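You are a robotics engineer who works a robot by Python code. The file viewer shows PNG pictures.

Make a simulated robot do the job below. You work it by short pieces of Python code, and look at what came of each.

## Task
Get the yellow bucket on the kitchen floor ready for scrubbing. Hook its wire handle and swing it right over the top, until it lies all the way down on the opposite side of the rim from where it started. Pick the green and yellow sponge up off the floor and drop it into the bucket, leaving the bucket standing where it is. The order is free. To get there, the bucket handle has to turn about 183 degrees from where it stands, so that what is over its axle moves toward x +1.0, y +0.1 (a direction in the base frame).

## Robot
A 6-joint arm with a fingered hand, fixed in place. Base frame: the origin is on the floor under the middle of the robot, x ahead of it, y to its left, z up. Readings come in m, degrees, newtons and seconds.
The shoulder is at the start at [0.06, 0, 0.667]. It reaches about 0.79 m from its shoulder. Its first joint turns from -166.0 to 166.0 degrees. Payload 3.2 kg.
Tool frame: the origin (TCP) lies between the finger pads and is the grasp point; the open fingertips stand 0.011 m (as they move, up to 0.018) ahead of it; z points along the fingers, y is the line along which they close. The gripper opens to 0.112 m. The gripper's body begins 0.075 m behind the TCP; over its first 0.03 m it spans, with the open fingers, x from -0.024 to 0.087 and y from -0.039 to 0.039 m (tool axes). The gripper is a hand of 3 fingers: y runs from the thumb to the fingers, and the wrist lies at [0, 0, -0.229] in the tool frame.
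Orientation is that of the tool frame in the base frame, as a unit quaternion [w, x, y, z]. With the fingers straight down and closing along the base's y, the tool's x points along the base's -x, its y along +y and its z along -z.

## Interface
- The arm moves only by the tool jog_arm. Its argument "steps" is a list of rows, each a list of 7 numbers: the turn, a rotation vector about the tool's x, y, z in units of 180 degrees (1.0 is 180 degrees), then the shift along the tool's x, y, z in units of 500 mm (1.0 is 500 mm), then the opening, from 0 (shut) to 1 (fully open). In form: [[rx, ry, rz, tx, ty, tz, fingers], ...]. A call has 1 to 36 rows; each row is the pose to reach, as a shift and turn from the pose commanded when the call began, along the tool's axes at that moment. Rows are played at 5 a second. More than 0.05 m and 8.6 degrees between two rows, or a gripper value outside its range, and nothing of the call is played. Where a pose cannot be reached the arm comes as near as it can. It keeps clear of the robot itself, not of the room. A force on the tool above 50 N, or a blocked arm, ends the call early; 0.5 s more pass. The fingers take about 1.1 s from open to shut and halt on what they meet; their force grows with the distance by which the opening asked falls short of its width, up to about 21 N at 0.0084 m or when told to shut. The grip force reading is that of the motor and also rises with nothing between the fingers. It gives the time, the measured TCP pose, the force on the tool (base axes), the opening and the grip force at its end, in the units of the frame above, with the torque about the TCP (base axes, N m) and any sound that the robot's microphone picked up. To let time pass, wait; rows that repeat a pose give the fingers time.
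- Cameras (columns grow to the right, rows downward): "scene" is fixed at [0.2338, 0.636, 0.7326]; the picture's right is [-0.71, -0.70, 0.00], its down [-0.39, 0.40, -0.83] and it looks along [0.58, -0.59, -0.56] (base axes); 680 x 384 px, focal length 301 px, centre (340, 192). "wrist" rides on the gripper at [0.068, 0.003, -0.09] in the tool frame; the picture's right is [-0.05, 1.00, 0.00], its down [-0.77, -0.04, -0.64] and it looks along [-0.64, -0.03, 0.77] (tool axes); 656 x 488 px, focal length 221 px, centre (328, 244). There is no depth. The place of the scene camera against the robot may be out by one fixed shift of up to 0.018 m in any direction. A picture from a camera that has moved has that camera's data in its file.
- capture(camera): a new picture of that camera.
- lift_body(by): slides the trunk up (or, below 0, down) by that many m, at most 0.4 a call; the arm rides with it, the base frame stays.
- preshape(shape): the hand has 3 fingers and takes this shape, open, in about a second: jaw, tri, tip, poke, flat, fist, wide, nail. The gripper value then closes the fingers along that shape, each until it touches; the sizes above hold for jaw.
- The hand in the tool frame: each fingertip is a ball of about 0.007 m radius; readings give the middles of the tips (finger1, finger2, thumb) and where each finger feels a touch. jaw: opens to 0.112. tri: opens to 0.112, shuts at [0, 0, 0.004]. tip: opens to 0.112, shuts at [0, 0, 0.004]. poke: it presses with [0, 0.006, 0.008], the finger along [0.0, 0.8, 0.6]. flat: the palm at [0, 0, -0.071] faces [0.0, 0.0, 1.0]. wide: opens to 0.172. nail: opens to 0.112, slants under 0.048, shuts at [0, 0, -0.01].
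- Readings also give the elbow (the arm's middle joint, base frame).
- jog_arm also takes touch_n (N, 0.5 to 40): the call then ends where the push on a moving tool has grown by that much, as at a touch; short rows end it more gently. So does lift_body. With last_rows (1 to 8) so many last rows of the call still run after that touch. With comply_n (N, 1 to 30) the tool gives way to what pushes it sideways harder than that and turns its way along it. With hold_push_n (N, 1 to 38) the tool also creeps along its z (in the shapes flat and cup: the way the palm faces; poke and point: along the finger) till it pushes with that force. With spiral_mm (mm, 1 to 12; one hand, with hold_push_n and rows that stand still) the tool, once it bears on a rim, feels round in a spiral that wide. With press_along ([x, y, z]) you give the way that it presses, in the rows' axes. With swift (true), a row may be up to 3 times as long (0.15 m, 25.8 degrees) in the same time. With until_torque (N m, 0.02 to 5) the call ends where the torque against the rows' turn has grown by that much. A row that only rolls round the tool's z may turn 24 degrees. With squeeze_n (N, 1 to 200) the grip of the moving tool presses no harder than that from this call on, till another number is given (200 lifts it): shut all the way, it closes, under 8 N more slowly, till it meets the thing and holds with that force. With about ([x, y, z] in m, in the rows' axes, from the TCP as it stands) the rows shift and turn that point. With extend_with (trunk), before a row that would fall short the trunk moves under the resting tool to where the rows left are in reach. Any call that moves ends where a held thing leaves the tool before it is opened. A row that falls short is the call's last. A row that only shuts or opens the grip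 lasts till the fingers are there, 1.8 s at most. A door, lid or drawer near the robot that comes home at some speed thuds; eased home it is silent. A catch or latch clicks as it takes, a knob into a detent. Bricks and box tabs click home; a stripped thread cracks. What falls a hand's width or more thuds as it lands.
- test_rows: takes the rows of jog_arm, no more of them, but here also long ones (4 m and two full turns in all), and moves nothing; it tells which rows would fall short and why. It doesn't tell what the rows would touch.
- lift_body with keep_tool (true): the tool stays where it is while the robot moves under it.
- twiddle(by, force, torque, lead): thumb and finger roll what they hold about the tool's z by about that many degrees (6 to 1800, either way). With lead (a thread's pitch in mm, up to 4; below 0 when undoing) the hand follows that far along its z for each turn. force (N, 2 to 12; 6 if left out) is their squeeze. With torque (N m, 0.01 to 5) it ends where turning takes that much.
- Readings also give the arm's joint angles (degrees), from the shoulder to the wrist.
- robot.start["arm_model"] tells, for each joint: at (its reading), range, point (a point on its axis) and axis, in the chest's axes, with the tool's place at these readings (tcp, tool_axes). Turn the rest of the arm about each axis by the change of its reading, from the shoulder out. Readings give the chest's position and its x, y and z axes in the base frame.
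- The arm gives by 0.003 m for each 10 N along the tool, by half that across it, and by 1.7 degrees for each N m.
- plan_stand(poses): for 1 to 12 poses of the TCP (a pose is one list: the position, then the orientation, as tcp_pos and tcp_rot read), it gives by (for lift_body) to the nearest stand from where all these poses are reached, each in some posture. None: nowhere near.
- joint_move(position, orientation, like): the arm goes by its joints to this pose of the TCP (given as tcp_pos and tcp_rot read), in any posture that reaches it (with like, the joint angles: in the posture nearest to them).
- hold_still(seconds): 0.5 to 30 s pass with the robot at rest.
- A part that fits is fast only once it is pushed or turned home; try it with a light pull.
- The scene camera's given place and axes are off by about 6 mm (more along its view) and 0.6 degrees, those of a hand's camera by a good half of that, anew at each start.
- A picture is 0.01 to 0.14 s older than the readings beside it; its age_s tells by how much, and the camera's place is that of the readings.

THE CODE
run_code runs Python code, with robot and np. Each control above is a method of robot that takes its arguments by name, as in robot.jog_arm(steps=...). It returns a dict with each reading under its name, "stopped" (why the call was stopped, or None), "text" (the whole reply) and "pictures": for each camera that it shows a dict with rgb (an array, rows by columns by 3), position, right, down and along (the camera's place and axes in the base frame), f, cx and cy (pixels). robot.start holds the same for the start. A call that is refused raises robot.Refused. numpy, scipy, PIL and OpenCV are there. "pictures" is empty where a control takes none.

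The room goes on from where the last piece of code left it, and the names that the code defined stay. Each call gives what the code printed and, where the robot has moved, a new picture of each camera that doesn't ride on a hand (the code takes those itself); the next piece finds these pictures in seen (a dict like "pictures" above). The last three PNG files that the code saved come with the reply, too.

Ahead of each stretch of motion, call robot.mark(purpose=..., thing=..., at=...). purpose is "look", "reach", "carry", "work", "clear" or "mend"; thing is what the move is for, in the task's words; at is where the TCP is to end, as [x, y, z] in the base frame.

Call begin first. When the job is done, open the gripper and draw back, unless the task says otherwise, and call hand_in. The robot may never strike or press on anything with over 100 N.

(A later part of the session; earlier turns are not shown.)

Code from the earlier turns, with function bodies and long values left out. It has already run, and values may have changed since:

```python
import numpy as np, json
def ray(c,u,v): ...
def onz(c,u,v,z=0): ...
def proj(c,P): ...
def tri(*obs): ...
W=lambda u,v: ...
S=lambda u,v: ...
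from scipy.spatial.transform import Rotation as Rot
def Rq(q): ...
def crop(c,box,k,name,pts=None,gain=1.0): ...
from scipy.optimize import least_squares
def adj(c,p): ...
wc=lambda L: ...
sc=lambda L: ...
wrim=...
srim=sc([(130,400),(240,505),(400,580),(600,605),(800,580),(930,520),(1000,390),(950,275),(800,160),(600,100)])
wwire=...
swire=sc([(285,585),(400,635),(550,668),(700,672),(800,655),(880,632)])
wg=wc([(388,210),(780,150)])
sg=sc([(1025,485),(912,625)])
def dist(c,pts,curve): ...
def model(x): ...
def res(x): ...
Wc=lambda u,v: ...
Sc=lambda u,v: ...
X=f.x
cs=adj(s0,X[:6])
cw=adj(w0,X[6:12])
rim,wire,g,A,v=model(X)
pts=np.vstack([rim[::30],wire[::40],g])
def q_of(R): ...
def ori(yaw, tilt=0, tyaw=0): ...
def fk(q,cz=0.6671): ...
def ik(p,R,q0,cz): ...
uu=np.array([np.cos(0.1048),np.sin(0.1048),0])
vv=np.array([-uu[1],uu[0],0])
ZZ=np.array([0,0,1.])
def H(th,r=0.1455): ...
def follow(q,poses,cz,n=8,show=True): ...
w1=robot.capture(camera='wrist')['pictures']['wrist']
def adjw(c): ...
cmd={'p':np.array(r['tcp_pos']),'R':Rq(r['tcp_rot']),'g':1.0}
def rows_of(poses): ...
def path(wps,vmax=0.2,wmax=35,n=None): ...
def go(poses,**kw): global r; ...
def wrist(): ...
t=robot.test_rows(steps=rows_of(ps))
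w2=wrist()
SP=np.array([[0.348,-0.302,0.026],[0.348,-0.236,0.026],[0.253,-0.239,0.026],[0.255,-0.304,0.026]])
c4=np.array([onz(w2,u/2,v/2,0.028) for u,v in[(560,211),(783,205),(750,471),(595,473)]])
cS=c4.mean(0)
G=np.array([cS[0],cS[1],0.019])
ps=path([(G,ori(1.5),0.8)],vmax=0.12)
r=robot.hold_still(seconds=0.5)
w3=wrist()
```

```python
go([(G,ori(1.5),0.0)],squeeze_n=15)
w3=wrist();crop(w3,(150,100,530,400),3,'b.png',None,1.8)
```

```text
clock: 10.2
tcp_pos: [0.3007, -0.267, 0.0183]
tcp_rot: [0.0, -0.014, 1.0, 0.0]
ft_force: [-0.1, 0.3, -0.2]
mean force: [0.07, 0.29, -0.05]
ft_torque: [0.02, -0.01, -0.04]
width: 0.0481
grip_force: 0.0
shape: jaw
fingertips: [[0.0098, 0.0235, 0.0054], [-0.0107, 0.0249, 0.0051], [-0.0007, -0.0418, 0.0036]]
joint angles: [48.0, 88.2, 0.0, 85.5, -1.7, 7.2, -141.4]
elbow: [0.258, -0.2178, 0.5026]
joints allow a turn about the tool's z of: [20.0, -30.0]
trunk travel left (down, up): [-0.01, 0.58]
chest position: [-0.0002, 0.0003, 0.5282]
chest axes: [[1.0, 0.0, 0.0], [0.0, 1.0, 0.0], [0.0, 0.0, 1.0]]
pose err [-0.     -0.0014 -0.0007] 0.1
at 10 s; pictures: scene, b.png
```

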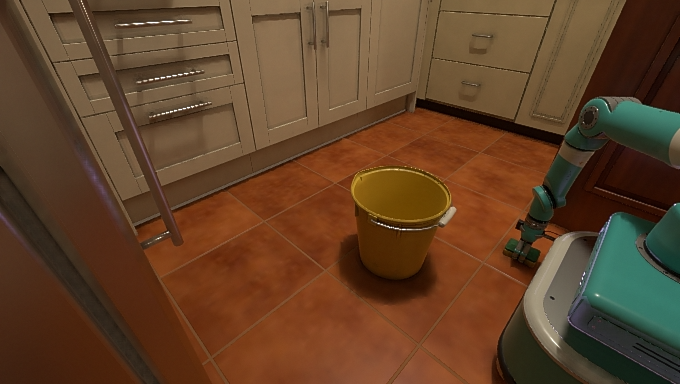

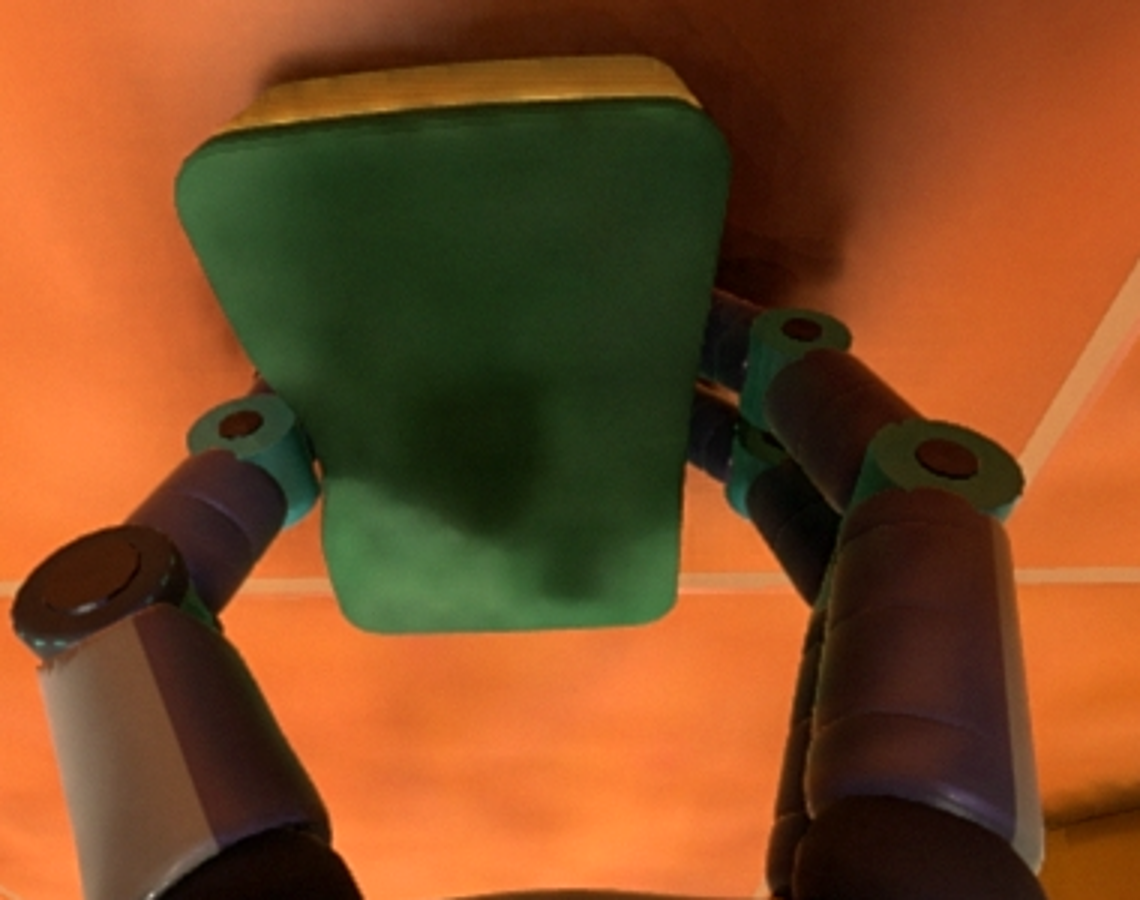

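```python
robot.mark(purpose='carry',thing='green and yellow sponge',at=[0.605,0.012,0.21])
cmd['g']=0.37
go(path([([0.304,-0.264,0.10],ori(3),0.37)],vmax=0.16))
w3=wrist();crop(w3,(150,100,530,400),3,'b.png',None,1.8)
def rad(p): return np.degrees(np.arctan2(p[1],p[0]-0.06))
def wp(p,yaw,tilt,gp,ty=None): return (np.array(p,float),ori(yaw,tilt,rad(p) if ty is None else ty),gp)
def sim(ps,q=None):
    q=np.array(r['joint angles']) if q is None else q
    for p,R,gp in ps:
        q,e=ik(p,R,q,r['chest position'][2]);print(np.round(p,3),q.round(0),round(e,4),round(gp,2))
    return q
ps=path([wp([0.335,-0.245,0.23],15,0,0.37),wp([0.42,-0.17,0.325],42,2,0.37),wp([0.53,-0.06,0.335],72,10,0.37),wp([0.592,0.002,0.275],90,16,0.37),wp([0.605,0.012,0.21],93,17,0.37)],wmax=38)
qq=sim(ps);print(robot.test_rows(steps=rows_of(ps))['text'])
```

```text
clock: 11.9
tcp_pos: [0.3043, -0.2652, 0.0984]
tcp_rot: [-0.001, -0.027, 1.0, 0.0]
ft_force: [0.5, -0.2, 0.2]
ft_torque: [0.0, 0.01, 0.02]
width: 0.0405
grip_force: 1.1
shape: jaw
fingertips: [[0.01, 0.0195, 0.0055], [-0.0093, 0.0204, 0.0048], [-0.0007, -0.0369, 0.0039]]
joint angles: [47.3, 72.9, 0.0, 99.7, -2.3, 8.5, -142.3]
elbow: [0.2584, -0.2125, 0.5834]
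joints allow a turn about the tool's z of: [20.0, -30.0]
trunk travel left (down, up): [-0.01, 0.58]
chest position: [-0.0002, 0.0003, 0.5282]
chest axes: [[1.0, 0.0, 0.0], [0.0, 1.0, 0.0], [0.0, 0.0, 1.0]]
pose err [ 0.0003 -0.0012 -0.0016] 0.15
[ 0.305 -0.264  0.106] [  47.   72.    0.  101.   -2.    9. -143.] 0.0 0.37
[ 0.308 -0.262  0.126] [  47.   68.    0.  103.   -3.   10. -144.] 0.0 0.37
[ 0.313 -0.26   0.157] [  46.   62.    0.  106.   -3.   13. -146.] 0.0 0.37
[ 0.322 -0.255  0.195] [  44.   56.    0.  109.   -4.   18. -149.] 0.0 0.37
[ 0.335 -0.245  0.23 ] [  42.   50.    0.  110.   -6.   23. -152.] 0.0 0.37
[ 0.353 -0.231  0.261] [  38.   45.    0.  111.   -7.   28. -156.] 0.0 0.37
[ 0.375 -0.212  0.288] [  34.   41.    0.  110.   -9.   33. -160.] 0.0 0.37
[ 0.399 -0.189  0.311] [  29.   39.    0.  108.  -10.   38. -165.] 0.0 0.37
[ 0.425 -0.165  0.328] [  24.   37.    0.  105.  -11.   41. -168.] 0.0 0.37
[ 0.451 -0.14   0.339] [  20.   37.    0.  102.  -11.   43. -172.] 0.0 0.37
[ 0.477 -0.114  0.344] [  15.   38.    0.  100.  -12.   43. -172.] 0.0035 0.37
[ 0.503 -0.087  0.343] [  10.   39.    0.   97.  -14.   41. -172.] 0.0071 0.37
[ 0.53  -0.06   0.335] [   6.   42.    0.   94.  -15.   38. -172.] 0.0105 0.37
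[ 0.556 -0.033  0.32 ] [   2.   46.    0.   91.  -16.   34. -172.] 0.0138 0.37
[ 0.58  -0.01   0.297] [  -1.   51.    0.   87.  -18.   30. -172.] 0.0162 0.37
[0.595 0.005 0.266] [  -3.   57.    0.   83.  -19.   26. -172.] 0.0167 0.37
[0.602 0.01  0.236] [  -3.   62.    0.   80.  -19.   23. -172.] 0.0157 0.37
[0.604 0.012 0.217] [  -3.   66.    0.   77.  -18.   22. -172.] 0.0149 0.37
[0.605 0.012 0.21 ] [  -3.   67.    0.   77.  -18.   21. -172.] 0.0146 0.37
would fall short: row 12, 13, 14, 15, 16, 17, 18, 19 (row 12: joint 6 at its end (1 is at the shoulder); short by 0.017 m and 4.0 degrees; another posture of the arm reaches the last pose; with extend_with the robot looks for a place from which the rows are in reach)
fingertips at the last pose, as now bent (base frame): [[0.589, 0.0, 0.2], [0.587, 0.02, 0.199], [0.641, 0.013, 0.217]]
at 12 s; pictures: scene, b.png
```

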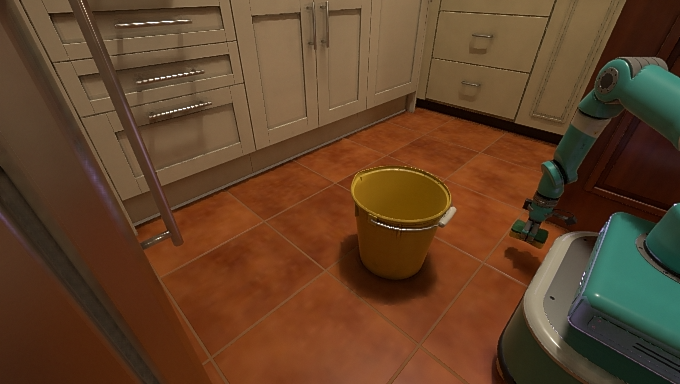

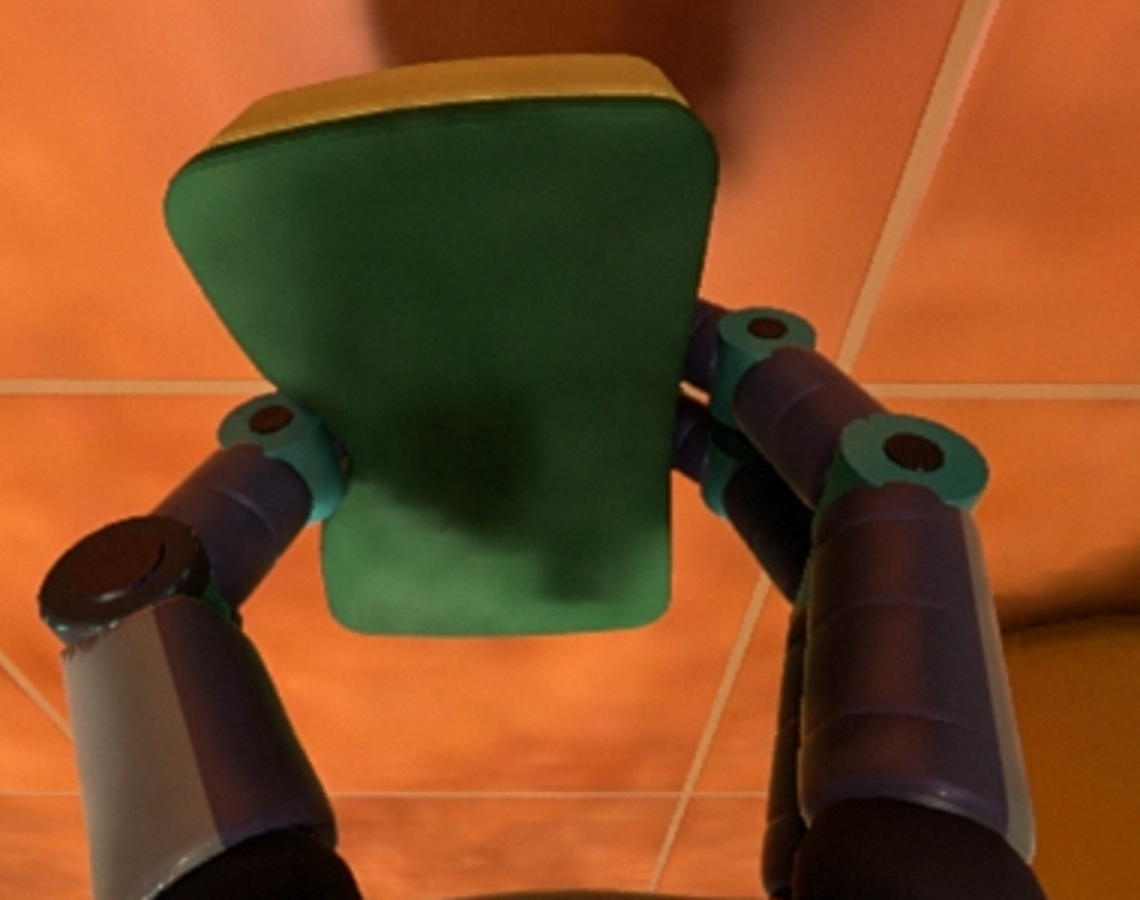

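```python
B0=np.array([cw['right'],cw['down'],cw['along']]);Rs=Rq(robot.start['tcp_rot'])
ct=dict(cw);ct['position']=Rs.inv().apply(cw['position']-np.array(robot.start['tcp_pos']))
for k in('right','down','along'): ct[k]=Rs.inv().apply(cw[k])
def onx(u,v,x):
    p,d=ray(ct,u,v);return (p+d*(x-p[0])/d[0]).round(4)
for nm,u,v,x in[('open th DIP',395/2,484/2,.008),('open th PIP',385/2,578/2,.009),('open f DIP',955/2,427/2,.018),('open f PIP',984/2,517/2,.019),
  ('.1 th DIP',402/2,483/2,.008),('.1 th PIP',370/2,578/2,.009),('.1 f DIP',952/2,429/2,.018),('.1 f PIP',1002/2,527/2,.019),
  ('.04 th DIP',150+272/3,100+417/3,.008),('.04 th PIP',150+112/3,100+568/3,.009),('.04 f DIP',150+766/3,100+328/3,.018),('.04 f PIP',150+914/3,100+452/3,.019)]:
    print(nm,onx(u,v,x))
ps=path([wp([0.335,-0.245,0.23],-12,0,0.37),wp([0.42,-0.17,0.325],-38,2,0.37),wp([0.53,-0.06,0.335],-65,10,0.37),wp([0.592,0.002,0.275],-81,16,0.37),wp([0.605,0.012,0.21],-84,17,0.37)],wmax=35)
qq=sim(ps);print(robot.test_rows(steps=rows_of(ps))['text'])
```

```text
open th DIP [ 0.008  -0.0591 -0.0146]
open th PIP [ 0.009  -0.0479 -0.0415]
open f DIP [ 0.018   0.0563 -0.0156]
open f PIP [ 0.019   0.0471 -0.0414]
.1 th DIP [ 0.008  -0.0577 -0.0143]
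.1 th PIP [ 0.009  -0.0505 -0.0414]
.1 f DIP [ 0.018   0.0554 -0.0163]
.1 f PIP [ 0.019   0.0484 -0.0435]
.04 th DIP [ 0.008  -0.0403 -0.0135]
.04 th PIP [ 0.009  -0.0496 -0.0416]
.04 f DIP [ 0.018   0.03   -0.0105]
.04 f PIP [ 0.019   0.0379 -0.0375]
[ 0.305 -0.264  0.106] [  47.   72.    0.  101.   -2.    9. -142.] 0.0 0.37
[ 0.308 -0.262  0.126] [  47.   68.    0.  103.   -3.   10. -140.] 0.0 0.37
[ 0.313 -0.26   0.157] [  46.   62.    0.  106.   -3.   13. -137.] 0.0 0.37
[ 0.322 -0.254  0.195] [  44.   56.    0.  109.   -4.   18. -132.] 0.0 0.37
[ 0.335 -0.245  0.229] [  42.   50.    0.  110.   -6.   23. -126.] 0.0 0.37
[ 0.352 -0.231  0.261] [  38.   45.    0.  111.   -7.   28. -117.] 0.0 0.37
[ 0.374 -0.212  0.288] [  34.   41.    0.  110.   -9.   33. -107.] 0.0 0.37
[ 0.398 -0.19   0.31 ] [ 29.  39.   0. 108. -10.  37. -97.] 0.0 0.37
[ 0.424 -0.166  0.327] [ 25.  37.   0. 105. -11.  41. -86.] 0.0 0.37
[ 0.45  -0.141  0.339] [ 20.  37.   0. 103. -11.  43. -75.] 0.0 0.37
[ 0.476 -0.115  0.344] [ 15.  38.   0. 100. -11.  43. -65.] 0.0 0.37
[ 0.503 -0.087  0.343] [ 11.  40.   0.  96. -11.  42. -54.] 0.0 0.37
[ 0.53  -0.06   0.335] [  7.  43.   0.  92. -10.  40. -43.] 0.0 0.37
[ 0.557 -0.033  0.32 ] [  4.  47.   0.  88.  -9.  38. -32.] 0.0 0.37
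[ 0.58  -0.01   0.297] [  1.  52.   0.  83.  -9.  34. -22.] 0.0 0.37
[0.595 0.005 0.266] [ -1.  58.   0.  79.  -8.  30. -15.] 0.0 0.37
[0.602 0.01  0.236] [ -1.  63.   0.  76.  -7.  28. -13.] 0.0 0.37
[0.604 0.012 0.216] [ -1.  67.   0.  74.  -7.  26. -12.] 0.0 0.37
[0.605 0.012 0.21 ] [ -1.  68.   0.  73.  -7.  26. -11.] 0.0 0.37
every row is in reach
fingertips at the last pose, as now bent (base frame): [[0.623, 0.023, 0.21], [0.626, 0.003, 0.211], [0.571, 0.007, 0.195]]
at 12 s; pictures: scene
```

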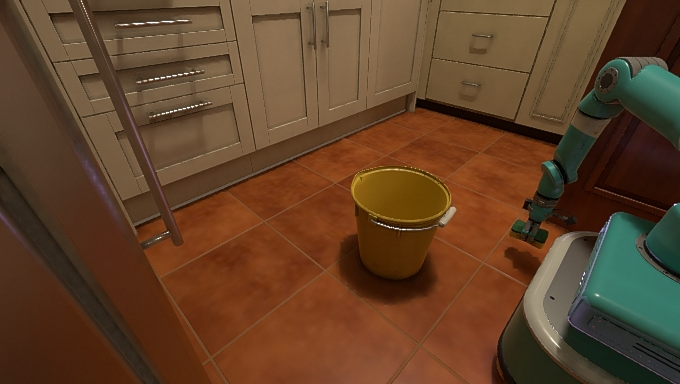

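```python
go(ps)
w4=wrist();crop(w4,(0,0,656,488),2,'b.png',pts,1.3)
```

```text
clock: 16.1
tcp_pos: [0.6041, 0.0111, 0.2112]
tcp_rot: [0.108, 0.663, 0.733, 0.103]
ft_force: [-1.0, -0.2, -0.2]
ft_torque: [0.02, -0.01, -0.02]
width: 0.0416
grip_force: 0.5
shape: jaw
fingertips: [[0.0102, 0.0199, 0.0046], [-0.0093, 0.0204, 0.0048], [0.0003, -0.0383, 0.0043]]
joint angles: [-1.2, 67.4, 0.0, 73.4, -6.4, 25.6, -11.2]
elbow: [0.3441, 0.0053, 0.6089]
joints allow a turn about the tool's z of: [180.0, -160.0]
trunk travel left (down, up): [-0.01, 0.58]
chest position: [-0.0002, 0.0003, 0.5282]
chest axes: [[1.0, 0.0, 0.0], [0.0, 1.0, -0.0001], [0.0, 0.0001, 1.0]]
pose err [-0.0009 -0.0009  0.0012] 0.33
at 16 s; pictures: scene, b.png
```

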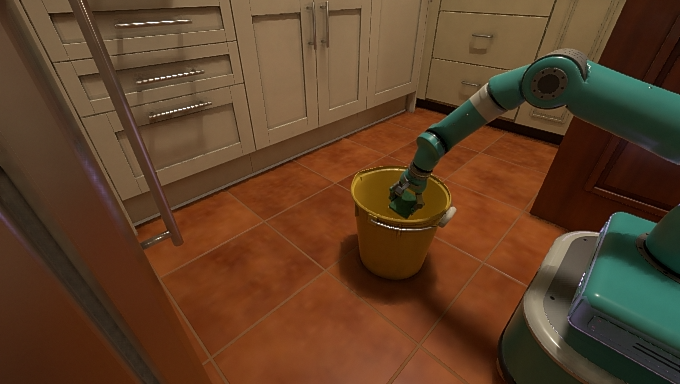

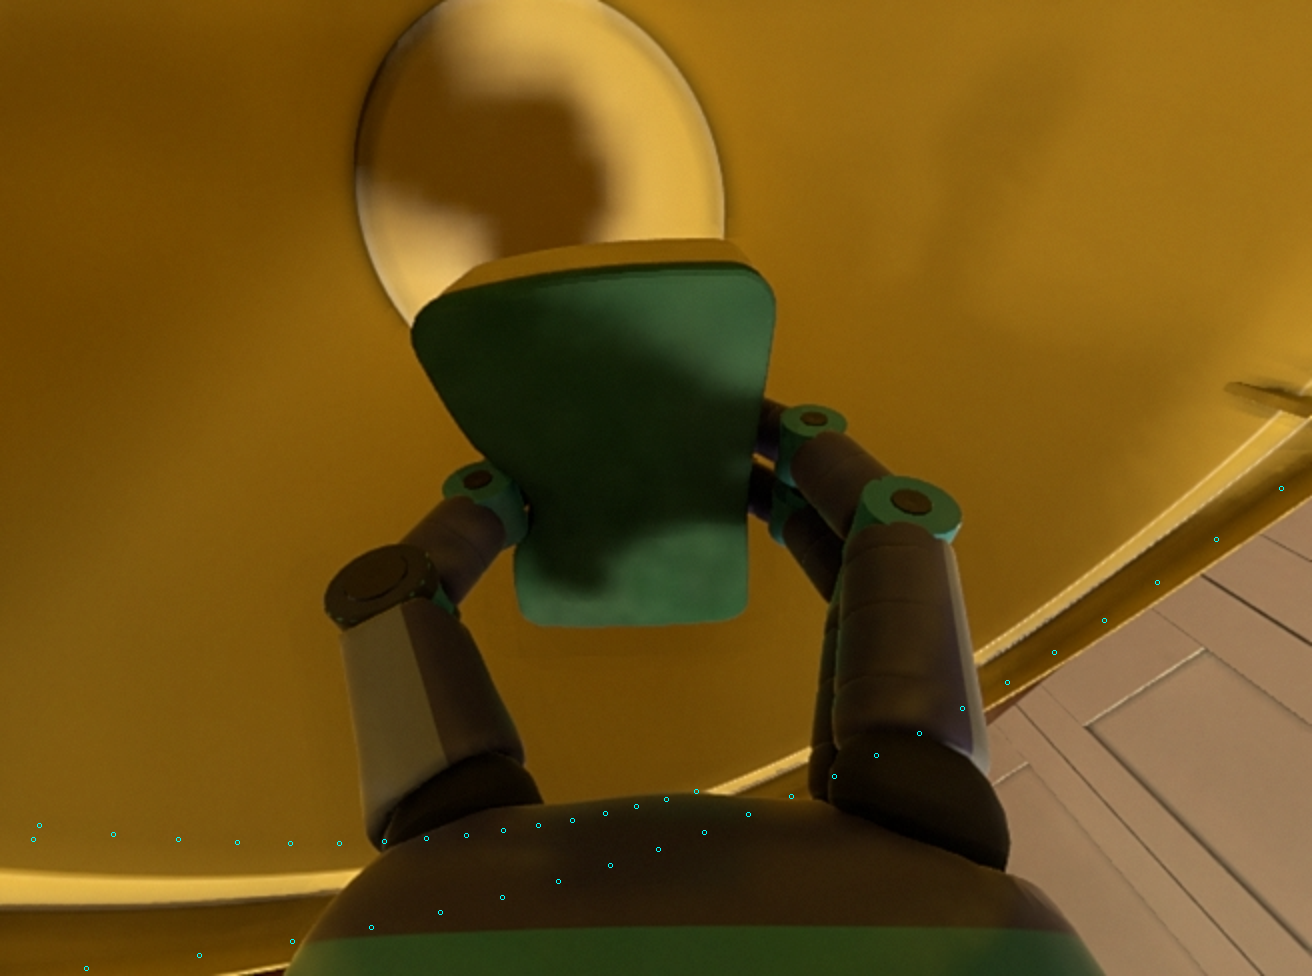

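```python
robot.mark(purpose='clear',thing='green and yellow sponge',at=cmd['p'].tolist())
go([(cmd['p'],cmd['R'],0.8)])
w5=wrist();crop(w5,(0,0,656,488),2,'b.png',None,1.3)
```

```text
clock: 17.3
tcp_pos: [0.6041, 0.0108, 0.2115]
tcp_rot: [0.108, 0.663, 0.733, 0.103]
ft_force: [0.7, -0.3, -0.1]
mean force: [0.14, 0.17, -0.1]
ft_torque: [-0.02, -0.01, -0.02]
width: 0.09
grip_force: 0.0
shape: jaw
fingertips: [[0.0089, 0.0524, 0.0052], [-0.0099, 0.0521, 0.0034], [0.0006, -0.0526, 0.0028]]
joint angles: [-1.1, 67.3, 0.0, 73.5, -6.3, 25.4, -11.3]
elbow: [0.3443, 0.0057, 0.6114]
joints allow a turn about the tool's z of: [180.0, -160.0]
trunk travel left (down, up): [-0.01, 0.58]
chest position: [-0.0002, 0.0003, 0.5282]
chest axes: [[1.0, 0.0, 0.0], [0.0, 1.0, -0.0001], [0.0, 0.0001, 1.0]]
heard: thud
pose err [-0.0009 -0.0012  0.0015] 0.33
at 17 s; pictures: scene, b.png
```

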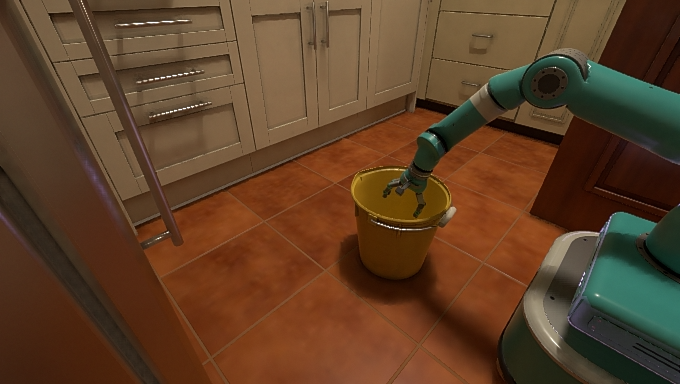

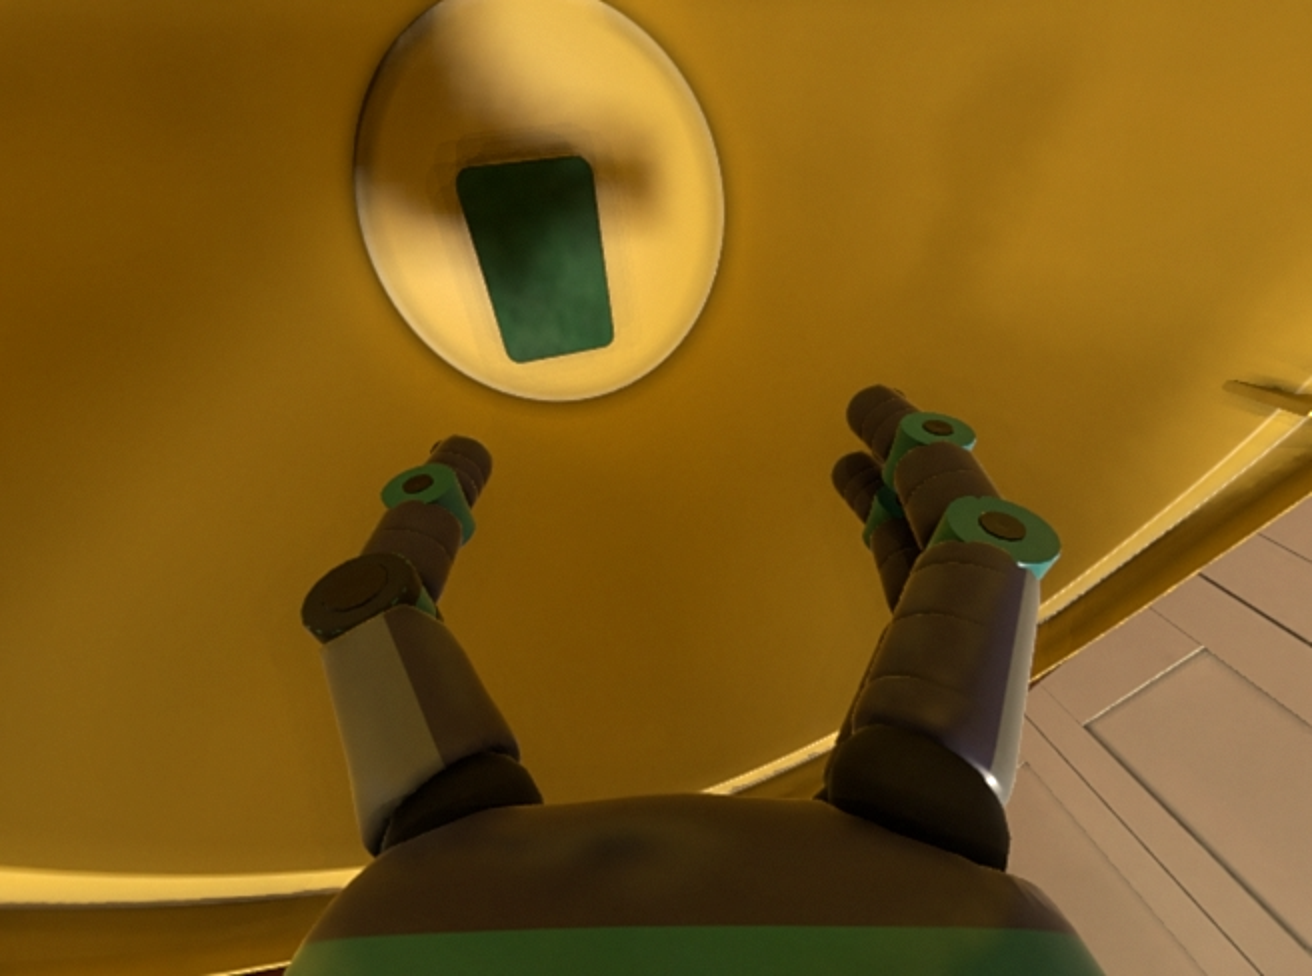

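```python
C0=np.array([A[0],A[1],0.])
def rz(rr,z): return C0-uu*rr+ZZ*z      # rr: distance from the bucket's axis toward the robot
def thumb_pose(rr,z,tilt,gp,ty=6):
    R=ori(-84,tilt,ty);return (rz(rr,z)-R.apply([0,-(gp*0.112/2+0.0075),0.003]),R,gp)
ps=path([thumb_pose(0.075,0.265,25,0.75,0.5),thumb_pose(0.135,0.300,34,0.7,0.0),thumb_pose(0.178,0.27,41,0.7,2),thumb_pose(0.182,0.232,44,0.7,6)],vmax=0.13,wmax=20)
qq=sim(ps);print(robot.test_rows(steps=rows_of(ps))['text'])
def loc(P): return np.array([-(P-C0)@uu,(P-C0)@vv,P[2]]).round(3)
for p,R,gp in ps: print(loc(p+R.apply([0,-(gp*0.056+0.0075),0.003])),loc(p+R.apply([0,-0.052,-0.041])),loc(p+R.apply([0,(gp*0.056+0.0075),0.003])),loc(p+R.apply([0.085,0,-0.075])))
```

```text
[0.604 0.012 0.214] [ -1.  67.   0.  74.  -6.  25. -11.] 0.0 0.8
[0.602 0.014 0.226] [ -1.  64.   0.  78.  -6.  23. -10.] 0.0 0.79
[0.596 0.015 0.246] [-2. 60.  0. 83. -6. 19. -8.] 0.0 0.78
[0.588 0.017 0.27 ] [-2. 54.  0. 90. -6. 15. -5.] 0.0 0.76
[0.575 0.017 0.292] [-2. 49.  0. 98. -8.  9. -1.] 0.0 0.75
[0.557 0.015 0.311] [ -2.  43.   0. 106. -23.   3.  17.] 0.0 0.73
[0.534 0.013 0.325] [ -2.  38.   0. 115.  15.  -6. -16.] 0.0 0.71
[0.509 0.01  0.328] [ -2.  35.   0. 125.   8. -16.  -4.] 0.0 0.7
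[0.483 0.007 0.321] [ -1.  35.   0. 134.   9. -31.   2.] 0.0 0.7
[0.465 0.005 0.303] [ -0.  39.   0. 139.  10. -46.   8.] 0.0 0.7
[0.459 0.004 0.284] [  2.  45.   0. 140.  10. -55.  12.] 0.0 0.7
[0.459 0.004 0.271] [  3.  48.   0. 139.   9. -60.  14.] 0.0 0.7
[0.459 0.004 0.267] [  3.  50.   0. 139.   9. -61.  15.] 0.0 0.7
would fall short: row 7, 8, 9, 10, 11, 12, 13 (row 7: the arm can't take that pose from this posture; short by 0.022 m and 2.0 degrees; another posture of the arm reaches the last pose; with extend_with the robot looks for a place from which the rows are in reach)
fingertips at the last pose, as now bent (base frame): [[0.498, 0.017, 0.299], [0.5, -0.003, 0.299], [0.423, -0.001, 0.227]]
[ 0.054 -0.007  0.196] [ 0.067 -0.006  0.238] [-0.046 -0.007  0.227] [0.027 0.08  0.284]
[ 0.056 -0.006  0.207] [ 0.07  -0.004  0.249] [-0.042 -0.005  0.24 ] [0.031 0.082 0.295]
[ 0.059 -0.003  0.226] [ 0.075 -0.002  0.266] [-0.036 -0.003  0.261] [0.038 0.084 0.314]
[ 0.066 -0.001  0.248] [0.085 0.    0.287] [-0.027 -0.     0.287] [0.049 0.087 0.336]
[0.077 0.    0.268] [0.098 0.002 0.307] [-0.012  0.001  0.31 ] [0.065 0.089 0.356]
[0.093 0.001 0.286] [0.117 0.003 0.323] [0.008 0.002 0.331] [0.086 0.09  0.373]
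[0.114 0.    0.298] [0.14  0.003 0.333] [0.033 0.002 0.346] [0.112 0.09  0.384]
[ 0.137 -0.     0.3  ] [0.167 0.002 0.333] [0.06  0.002 0.352] [0.141 0.09  0.385]
[ 0.161 -0.     0.29 ] [0.192 0.002 0.321] [0.087 0.002 0.347] [0.17  0.09  0.375]
[ 0.178 -0.     0.27 ] [0.211 0.002 0.3  ] [0.107 0.002 0.331] [0.192 0.089 0.356]
[0.182 0.    0.25 ] [0.216 0.001 0.278] [0.114 0.001 0.313] [0.2   0.087 0.337]
[0.182 0.    0.236] [0.216 0.    0.265] [0.115 0.    0.301] [0.202 0.086 0.325]
[0.182 0.    0.232] [0.216 0.    0.26 ] [ 0.115 -0.     0.297] [0.203 0.085 0.321]
at 17 s; pictures: scene
```

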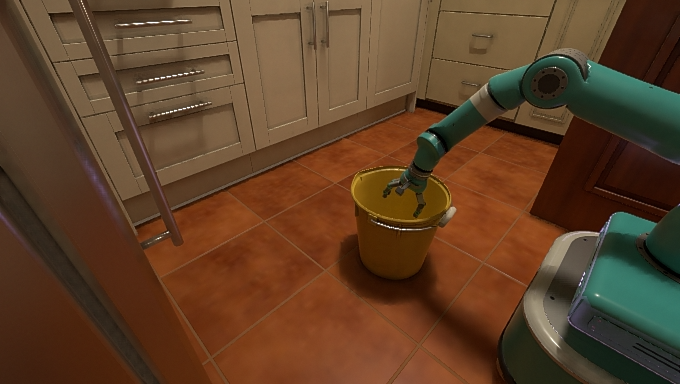

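```python
qs=np.array(r['joint angles'])
def track(ps,q):
    out=[]
    for p,R,gp in ps:
        q,e=ik(p,R,q,0.5282);out.append(q)
    return np.array(out)
Q=track(ps,qs)
# smooth joints 5 and 7 through the straight wrist, keeping their sum; rows then come from the forward model
Q2=Q.copy()
for i in range(3,9):
    j5=np.interp(Q[i,5],[-46,0,19],[Q[9,4],0,Q[2,4]]);Q2[i,6]+=Q[i,4]-j5;Q2[i,4]=j5
ps2=[]
for q,(p,R,gp) in zip(Q2,ps):
    P_,M_,_=fk(q,0.5282);ps2.append((P_,Rot.from_matrix(M_),gp));print(q.round(0),(P_-p).round(4))
print(robot.test_rows(steps=rows_of(ps2))['text'])
```

```text
[ -1.  67.   0.  74.  -6.  25. -11.] [-0.  0. -0.]
[ -1.  64.   0.  78.  -6.  23. -10.] [-0.  0.  0.]
[-2. 60.  0. 83. -6. 19. -8.] [ 0. -0. -0.]
[-2. 54.  0. 90. -4. 15. -7.] [-0.0001  0.0013 -0.    ]
[-2. 49.  0. 98. -3.  9. -6.] [-0.0002  0.0027 -0.0001]
[ -2.  43.   0. 106.  -1.   3.  -5.] [-0.0008  0.0039 -0.0004]
[ -2.  38.   0. 115.   1.  -6.  -3.] [0.0003 0.0045 0.0002]
[ -2.  35.   0. 125.   4. -16.   0.] [-0.      0.0046  0.    ]
[ -1.  35.   0. 134.   7. -31.   4.] [-0.0001  0.0039 -0.    ]
[ -0.  39.   0. 139.  10. -46.   8.] [ 0.  0. -0.]
[  2.  45.   0. 140.  10. -55.  12.] [-0.  0.  0.]
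[  3.  48.   0. 139.   9. -60.  14.] [-0.  0.  0.]
[  3.  50.   0. 139.   9. -61.  15.] [-0. -0.  0.]
every row is in reach
fingertips at the last pose, as now bent (base frame): [[0.498, 0.017, 0.299], [0.5, -0.003, 0.299], [0.423, -0.001, 0.227]]
at 17 s; pictures: scene
```

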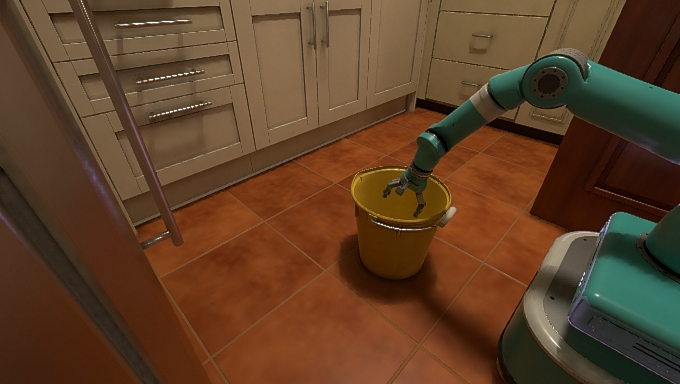

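```python
ps=path([thumb_pose(0.072,0.277,25,0.75,0.5),thumb_pose(0.135,0.312,34,0.7,0.0),thumb_pose(0.178,0.275,41,0.7,2),thumb_pose(0.180,0.230,44,0.7,6)],vmax=0.12,wmax=20)
Q=track(ps,qs);Q2=Q.copy();ia=np.where(Q[:,5]>18)[0][-1];ib=np.where(Q[:,5]<-42)[0][0]
for i in range(ia+1,ib):
    j5=np.interp(Q[i,5],[Q[ib,5],0,Q[ia,5]],[Q[ib,4],0,Q[ia,4]]);Q2[i,6]+=Q[i,4]-j5;Q2[i,4]=j5
ps2=[]
for q,(p,R,gp) in zip(Q2,ps):
    P_,M_,_=fk(q,0.5282);ps2.append((P_,Rot.from_matrix(M_),gp))
print(Q2.round(0),max(np.linalg.norm(a[0]-b[0]) for a,b in zip(ps,ps2)))
t=robot.test_rows(steps=rows_of(ps2))['text'];print(t)
if t.startswith('every row') and max(np.linalg.norm(a[0]-b[0]) for a,b in zip(ps,ps2))<0.01:
    robot.mark(purpose='reach',thing='wire handle of the bucket',at=ps2[-1][0].tolist())
    go(ps2)
    w6=wrist();crop(w6,(0,0,656,488),2,'b.png',pts,1.5)
    s6=adj(robot.capture(camera='scene')['pictures']['scene'],X[:6]);crop(s6,(400,150,520,260),9,'c.png',None,1.6)
```

```text
Traceback (most recent call last):
  File "code21", line 3, in <module>
    Q=track(ps,qs);Q2=Q.copy();ia=np.where(Q[:,5]>18)[0][-1];ib=np.where(Q[:,5]<-42)[0][0]
                                                                ~~~~~~~~~~~~~~~~~~~~~~~^^^
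IndexError: index 0 is out of bounds for axis 0 with size 0
at 17 s; pictures: none, as the robot has not moved
```

```python
Qf=track(ps,qs);Qb=track(ps[::-1],np.array([3,50,0,139,9,-61,15.]))[::-1]
Q=np.array([a if (abs(a[4])<abs(b[4])) else b for a,b in zip(Qf,Qb)]);print(Q.round(0))
Q2=Q.copy();ia=np.where(Q[:,5]>18)[0][-1];ib=np.where(Q[:,5]<-42)[0][0]
for i in range(ia+1,ib):
    j5=np.interp(Q[i,5],[Q[ib,5],0,Q[ia,5]],[Q[ib,4],0,Q[ia,4]]);Q2[i,6]+=Q[i,4]-j5;Q2[i,4]=j5
ps2=[]
for q,(p,R,gp) in zip(Q2,ps):
    P_,M_,_=fk(q,0.5282);ps2.append((P_,Rot.from_matrix(M_),gp))
dev=max(np.linalg.norm(a[0]-b[0]) for a,b in zip(ps,ps2));print(Q2.round(0),dev)
t=robot.test_rows(steps=rows_of(ps2))['text'];print(t)
if t.startswith('every row') and dev<0.01:
    robot.mark(purpose='reach',thing='wire handle of the bucket',at=ps2[-1][0].tolist())
    go(ps2)
    w6=wrist();crop(w6,(0,0,656,488),2,'b.png',pts,1.5)
    s6=adj(robot.capture(camera='scene')['pictures']['scene'],X[:6]);crop(s6,(400,150,520,260),9,'c.png',None,1.6)
```

```text
[[ -1.  67.   0.  74.  -6.  25. -11.]
 [ -1.  65.   0.  76.  -6.  24. -10.]
 [ -2.  61.   0.  81.  -6.  22.  -9.]
 [ -2.  56.   0.  86.  -6.  19.  -8.]
 [ -2.  51.   0.  92.  -6.  15.  -5.]
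 [ -2.  46.   0.  98.  -8.  11.  -2.]
 [ -2.  41.   0. 106. -15.   5.   8.]
 [ -2.  37.   0. 115.  31.  -3. -34.]
 [ -2.  33.   0. 123.   9. -12.  -7.]
 [ -1.  33.   0. 131.   8. -24.  -0.]
 [ -1.  35.   0. 137.   9. -38.   5.]
 [  1.  41.   0. 140.  10. -50.  10.]
 [  2.  46.   0. 140.   9. -57.  13.]
 [  3.  49.   0. 139.   9. -60.  14.]
 [  3.  50.   0. 139.   9. -61.  15.]]
[[ -1.  67.   0.  74.  -6.  25. -11.]
 [ -1.  65.   0.  76.  -6.  24. -10.]
 [ -2.  61.   0.  81.  -6.  22.  -9.]
 [ -2.  56.   0.  86.  -6.  19.  -8.]
 [ -2.  51.   0.  92.  -5.  15.  -7.]
 [ -2.  46.   0.  98.  -4.  11.  -6.]
 [ -2.  41.   0. 106.  -2.   5.  -5.]
 [ -2.  37.   0. 115.   1.  -3.  -3.]
 [ -2.  33.   0. 123.   2. -12.  -1.]
 [ -1.  33.   0. 131.   5. -24.   3.]
 [ -1.  35.   0. 137.   7. -38.   7.]
 [  1.  41.   0. 140.  10. -50.  10.]
 [  2.  46.   0. 140.   9. -57.  13.]
 [  3.  49.   0. 139.   9. -60.  14.]
 [  3.  50.   0. 139.   9. -61.  15.]] 0.004657219854394629
every row is in reach
fingertips at the last pose, as now bent (base frame): [[0.5, 0.017, 0.297], [0.502, -0.002, 0.297], [0.425, -0.001, 0.225]]
clock: 20.6
tcp_pos: [0.4611, 0.0045, 0.2635]
tcp_rot: [0.254, 0.622, 0.687, 0.278]
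ft_force: [0.6, 0.0, 0.4]
ft_torque: [0.01, 0.0, 0.0]
width: 0.0786
grip_force: 0.1
shape: jaw
fingertips: [[0.0102, 0.0465, 0.0052], [-0.0095, 0.0462, 0.0034], [0.0, -0.0463, 0.004]]
joint angles: [2.7, 50.3, 0.0, 138.6, 9.7, -62.1, 14.9]
elbow: [0.3089, -0.0113, 0.6915]
joints allow a turn about the tool's z of: [150.0, -180.0]
trunk travel left (down, up): [-0.01, 0.58]
chest position: [-0.0002, 0.0003, 0.5282]
chest axes: [[1.0, 0.0, 0.0], [0.0, 1.0, -0.0001], [0.0, 0.0001, 1.0]]
pose err [ 0.0002  0.0004 -0.0011] 0.48
at 21 s; pictures: scene, b.png, c.png
```

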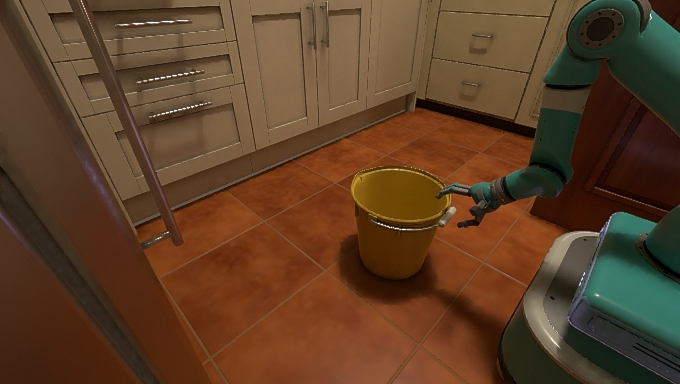

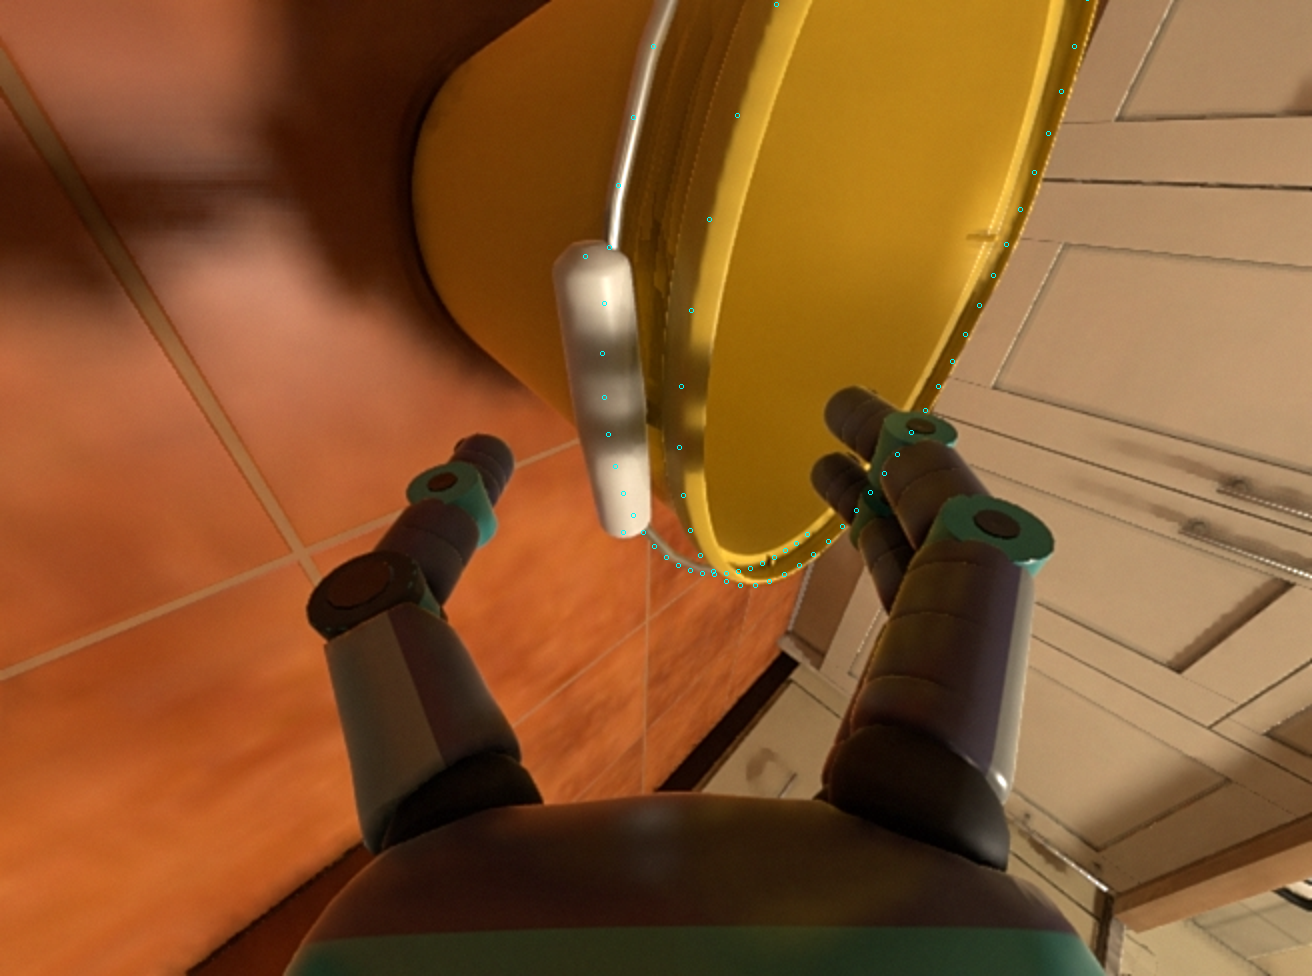

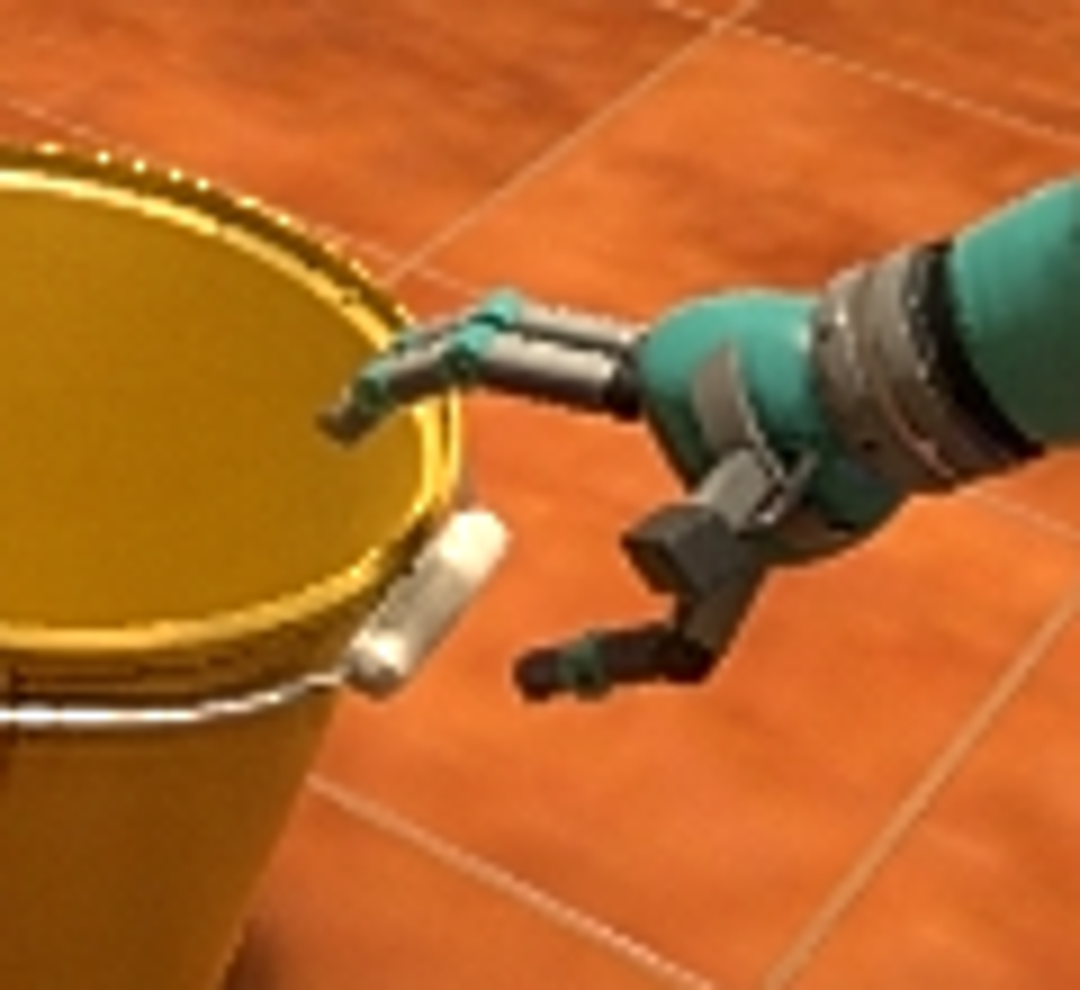

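```python
w1a=adjw(w1)
b1=lambda L:np.array([180,90])+np.array(L)/4
rimobs=[(cw,wrim),(cs,srim[2:7]),(w1a,b1([(330,522),(430,467),(560,434),(630,428),(760,440),(880,480),(236,700),(290,868),(965,865),(1028,765)])),(w6,np.array([(772,30),(722,165),(699,290),(690,400),(697,500),(745,584),(1040,190),(1085,50)])/2)]
gobs=[(cw,wc([(430,203),(740,155)])),(cs,sc([(1010,500),(925,610)])),(w1a,b1([(440,393),(690,357)])),(w6,np.array([(594,285),(609,400),(623,510)])/2)]
wobs=[(cw,wwire),(cs,swire),(w1a,b1([(350,455),(280,522),(238,590),(780,385),(880,425),(975,498)])),(w6,np.array([(662,10),(636,110),(617,210),(655,540),(690,568)])/2)]
def res2(y):
    x=np.r_[X[:12],y];rim,wire,g,A_,v_=model(x);gl=g[0]+np.outer(np.linspace(-.1,1.1,600),g[1]-g[0])
    o=[]
    for c,p in rimobs:o+=list(dist(c,p,rim))
    for c,p in gobs:o+=list(dist(c,p,gl)*2)
    for c,p in wobs:o+=list(dist(c,p,wire))
    o+=list(((proj(cw,g)-wg)).ravel())+list(((proj(cs,g)-sg)).ravel())+list((proj(cs,A_+x[18]*v_)-swire[0]))
    return np.array(o)
f2=least_squares(res2,X[12:],x_scale=0.01,loss='soft_l1');Y=f2.x
print(dict(zip('cx cy zr R yaw za a b ang gr gl'.split(),Y.round(4).tolist())),np.abs(f2.fun).max())
rim,wire,g,A2,v2=model(np.r_[X[:12],Y]);print(g,g.mean(0),loc(g.mean(0)))
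pts=np.vstack([rim[::15],wire[::30],g])
tip=np.array(r['tcp_pos'])+Rq(r['tcp_rot']).apply(r['fingertips']);print([loc(t) for t in tip])
crop(w6,(180,60,420,320),5,'b.png',np.vstack([pts,tip]),1.5)
d=np.linalg.norm(proj(w6,g.mean(0)+[0,0,0])-proj(w6,g.mean(0)+0.01*w6['right']));print('px per cm',d)
```

```text
{'cx': 0.6069, 'cy': 0.0202, 'zr': 0.2625, 'R': 0.1385, 'yaw': 0.1061, 'za': 0.2459, 'a': 0.1451, 'b': 0.1446, 'ang': -0.0454, 'gr': 0.1437, 'gl': 0.0438} 5.139353660364994
[[ 0.46872901 -0.03851948  0.23941332]
 [ 0.45945649  0.04855245  0.23941332]] [0.46409275 0.00501649 0.23941332] [0.145 0.001 0.239]
[array([0.111, 0.01 , 0.292]), array([ 0.113, -0.009,  0.293]), array([0.179, 0.   , 0.228])]
px per cm 17.537317133604056
at 21 s; pictures: b.png
```

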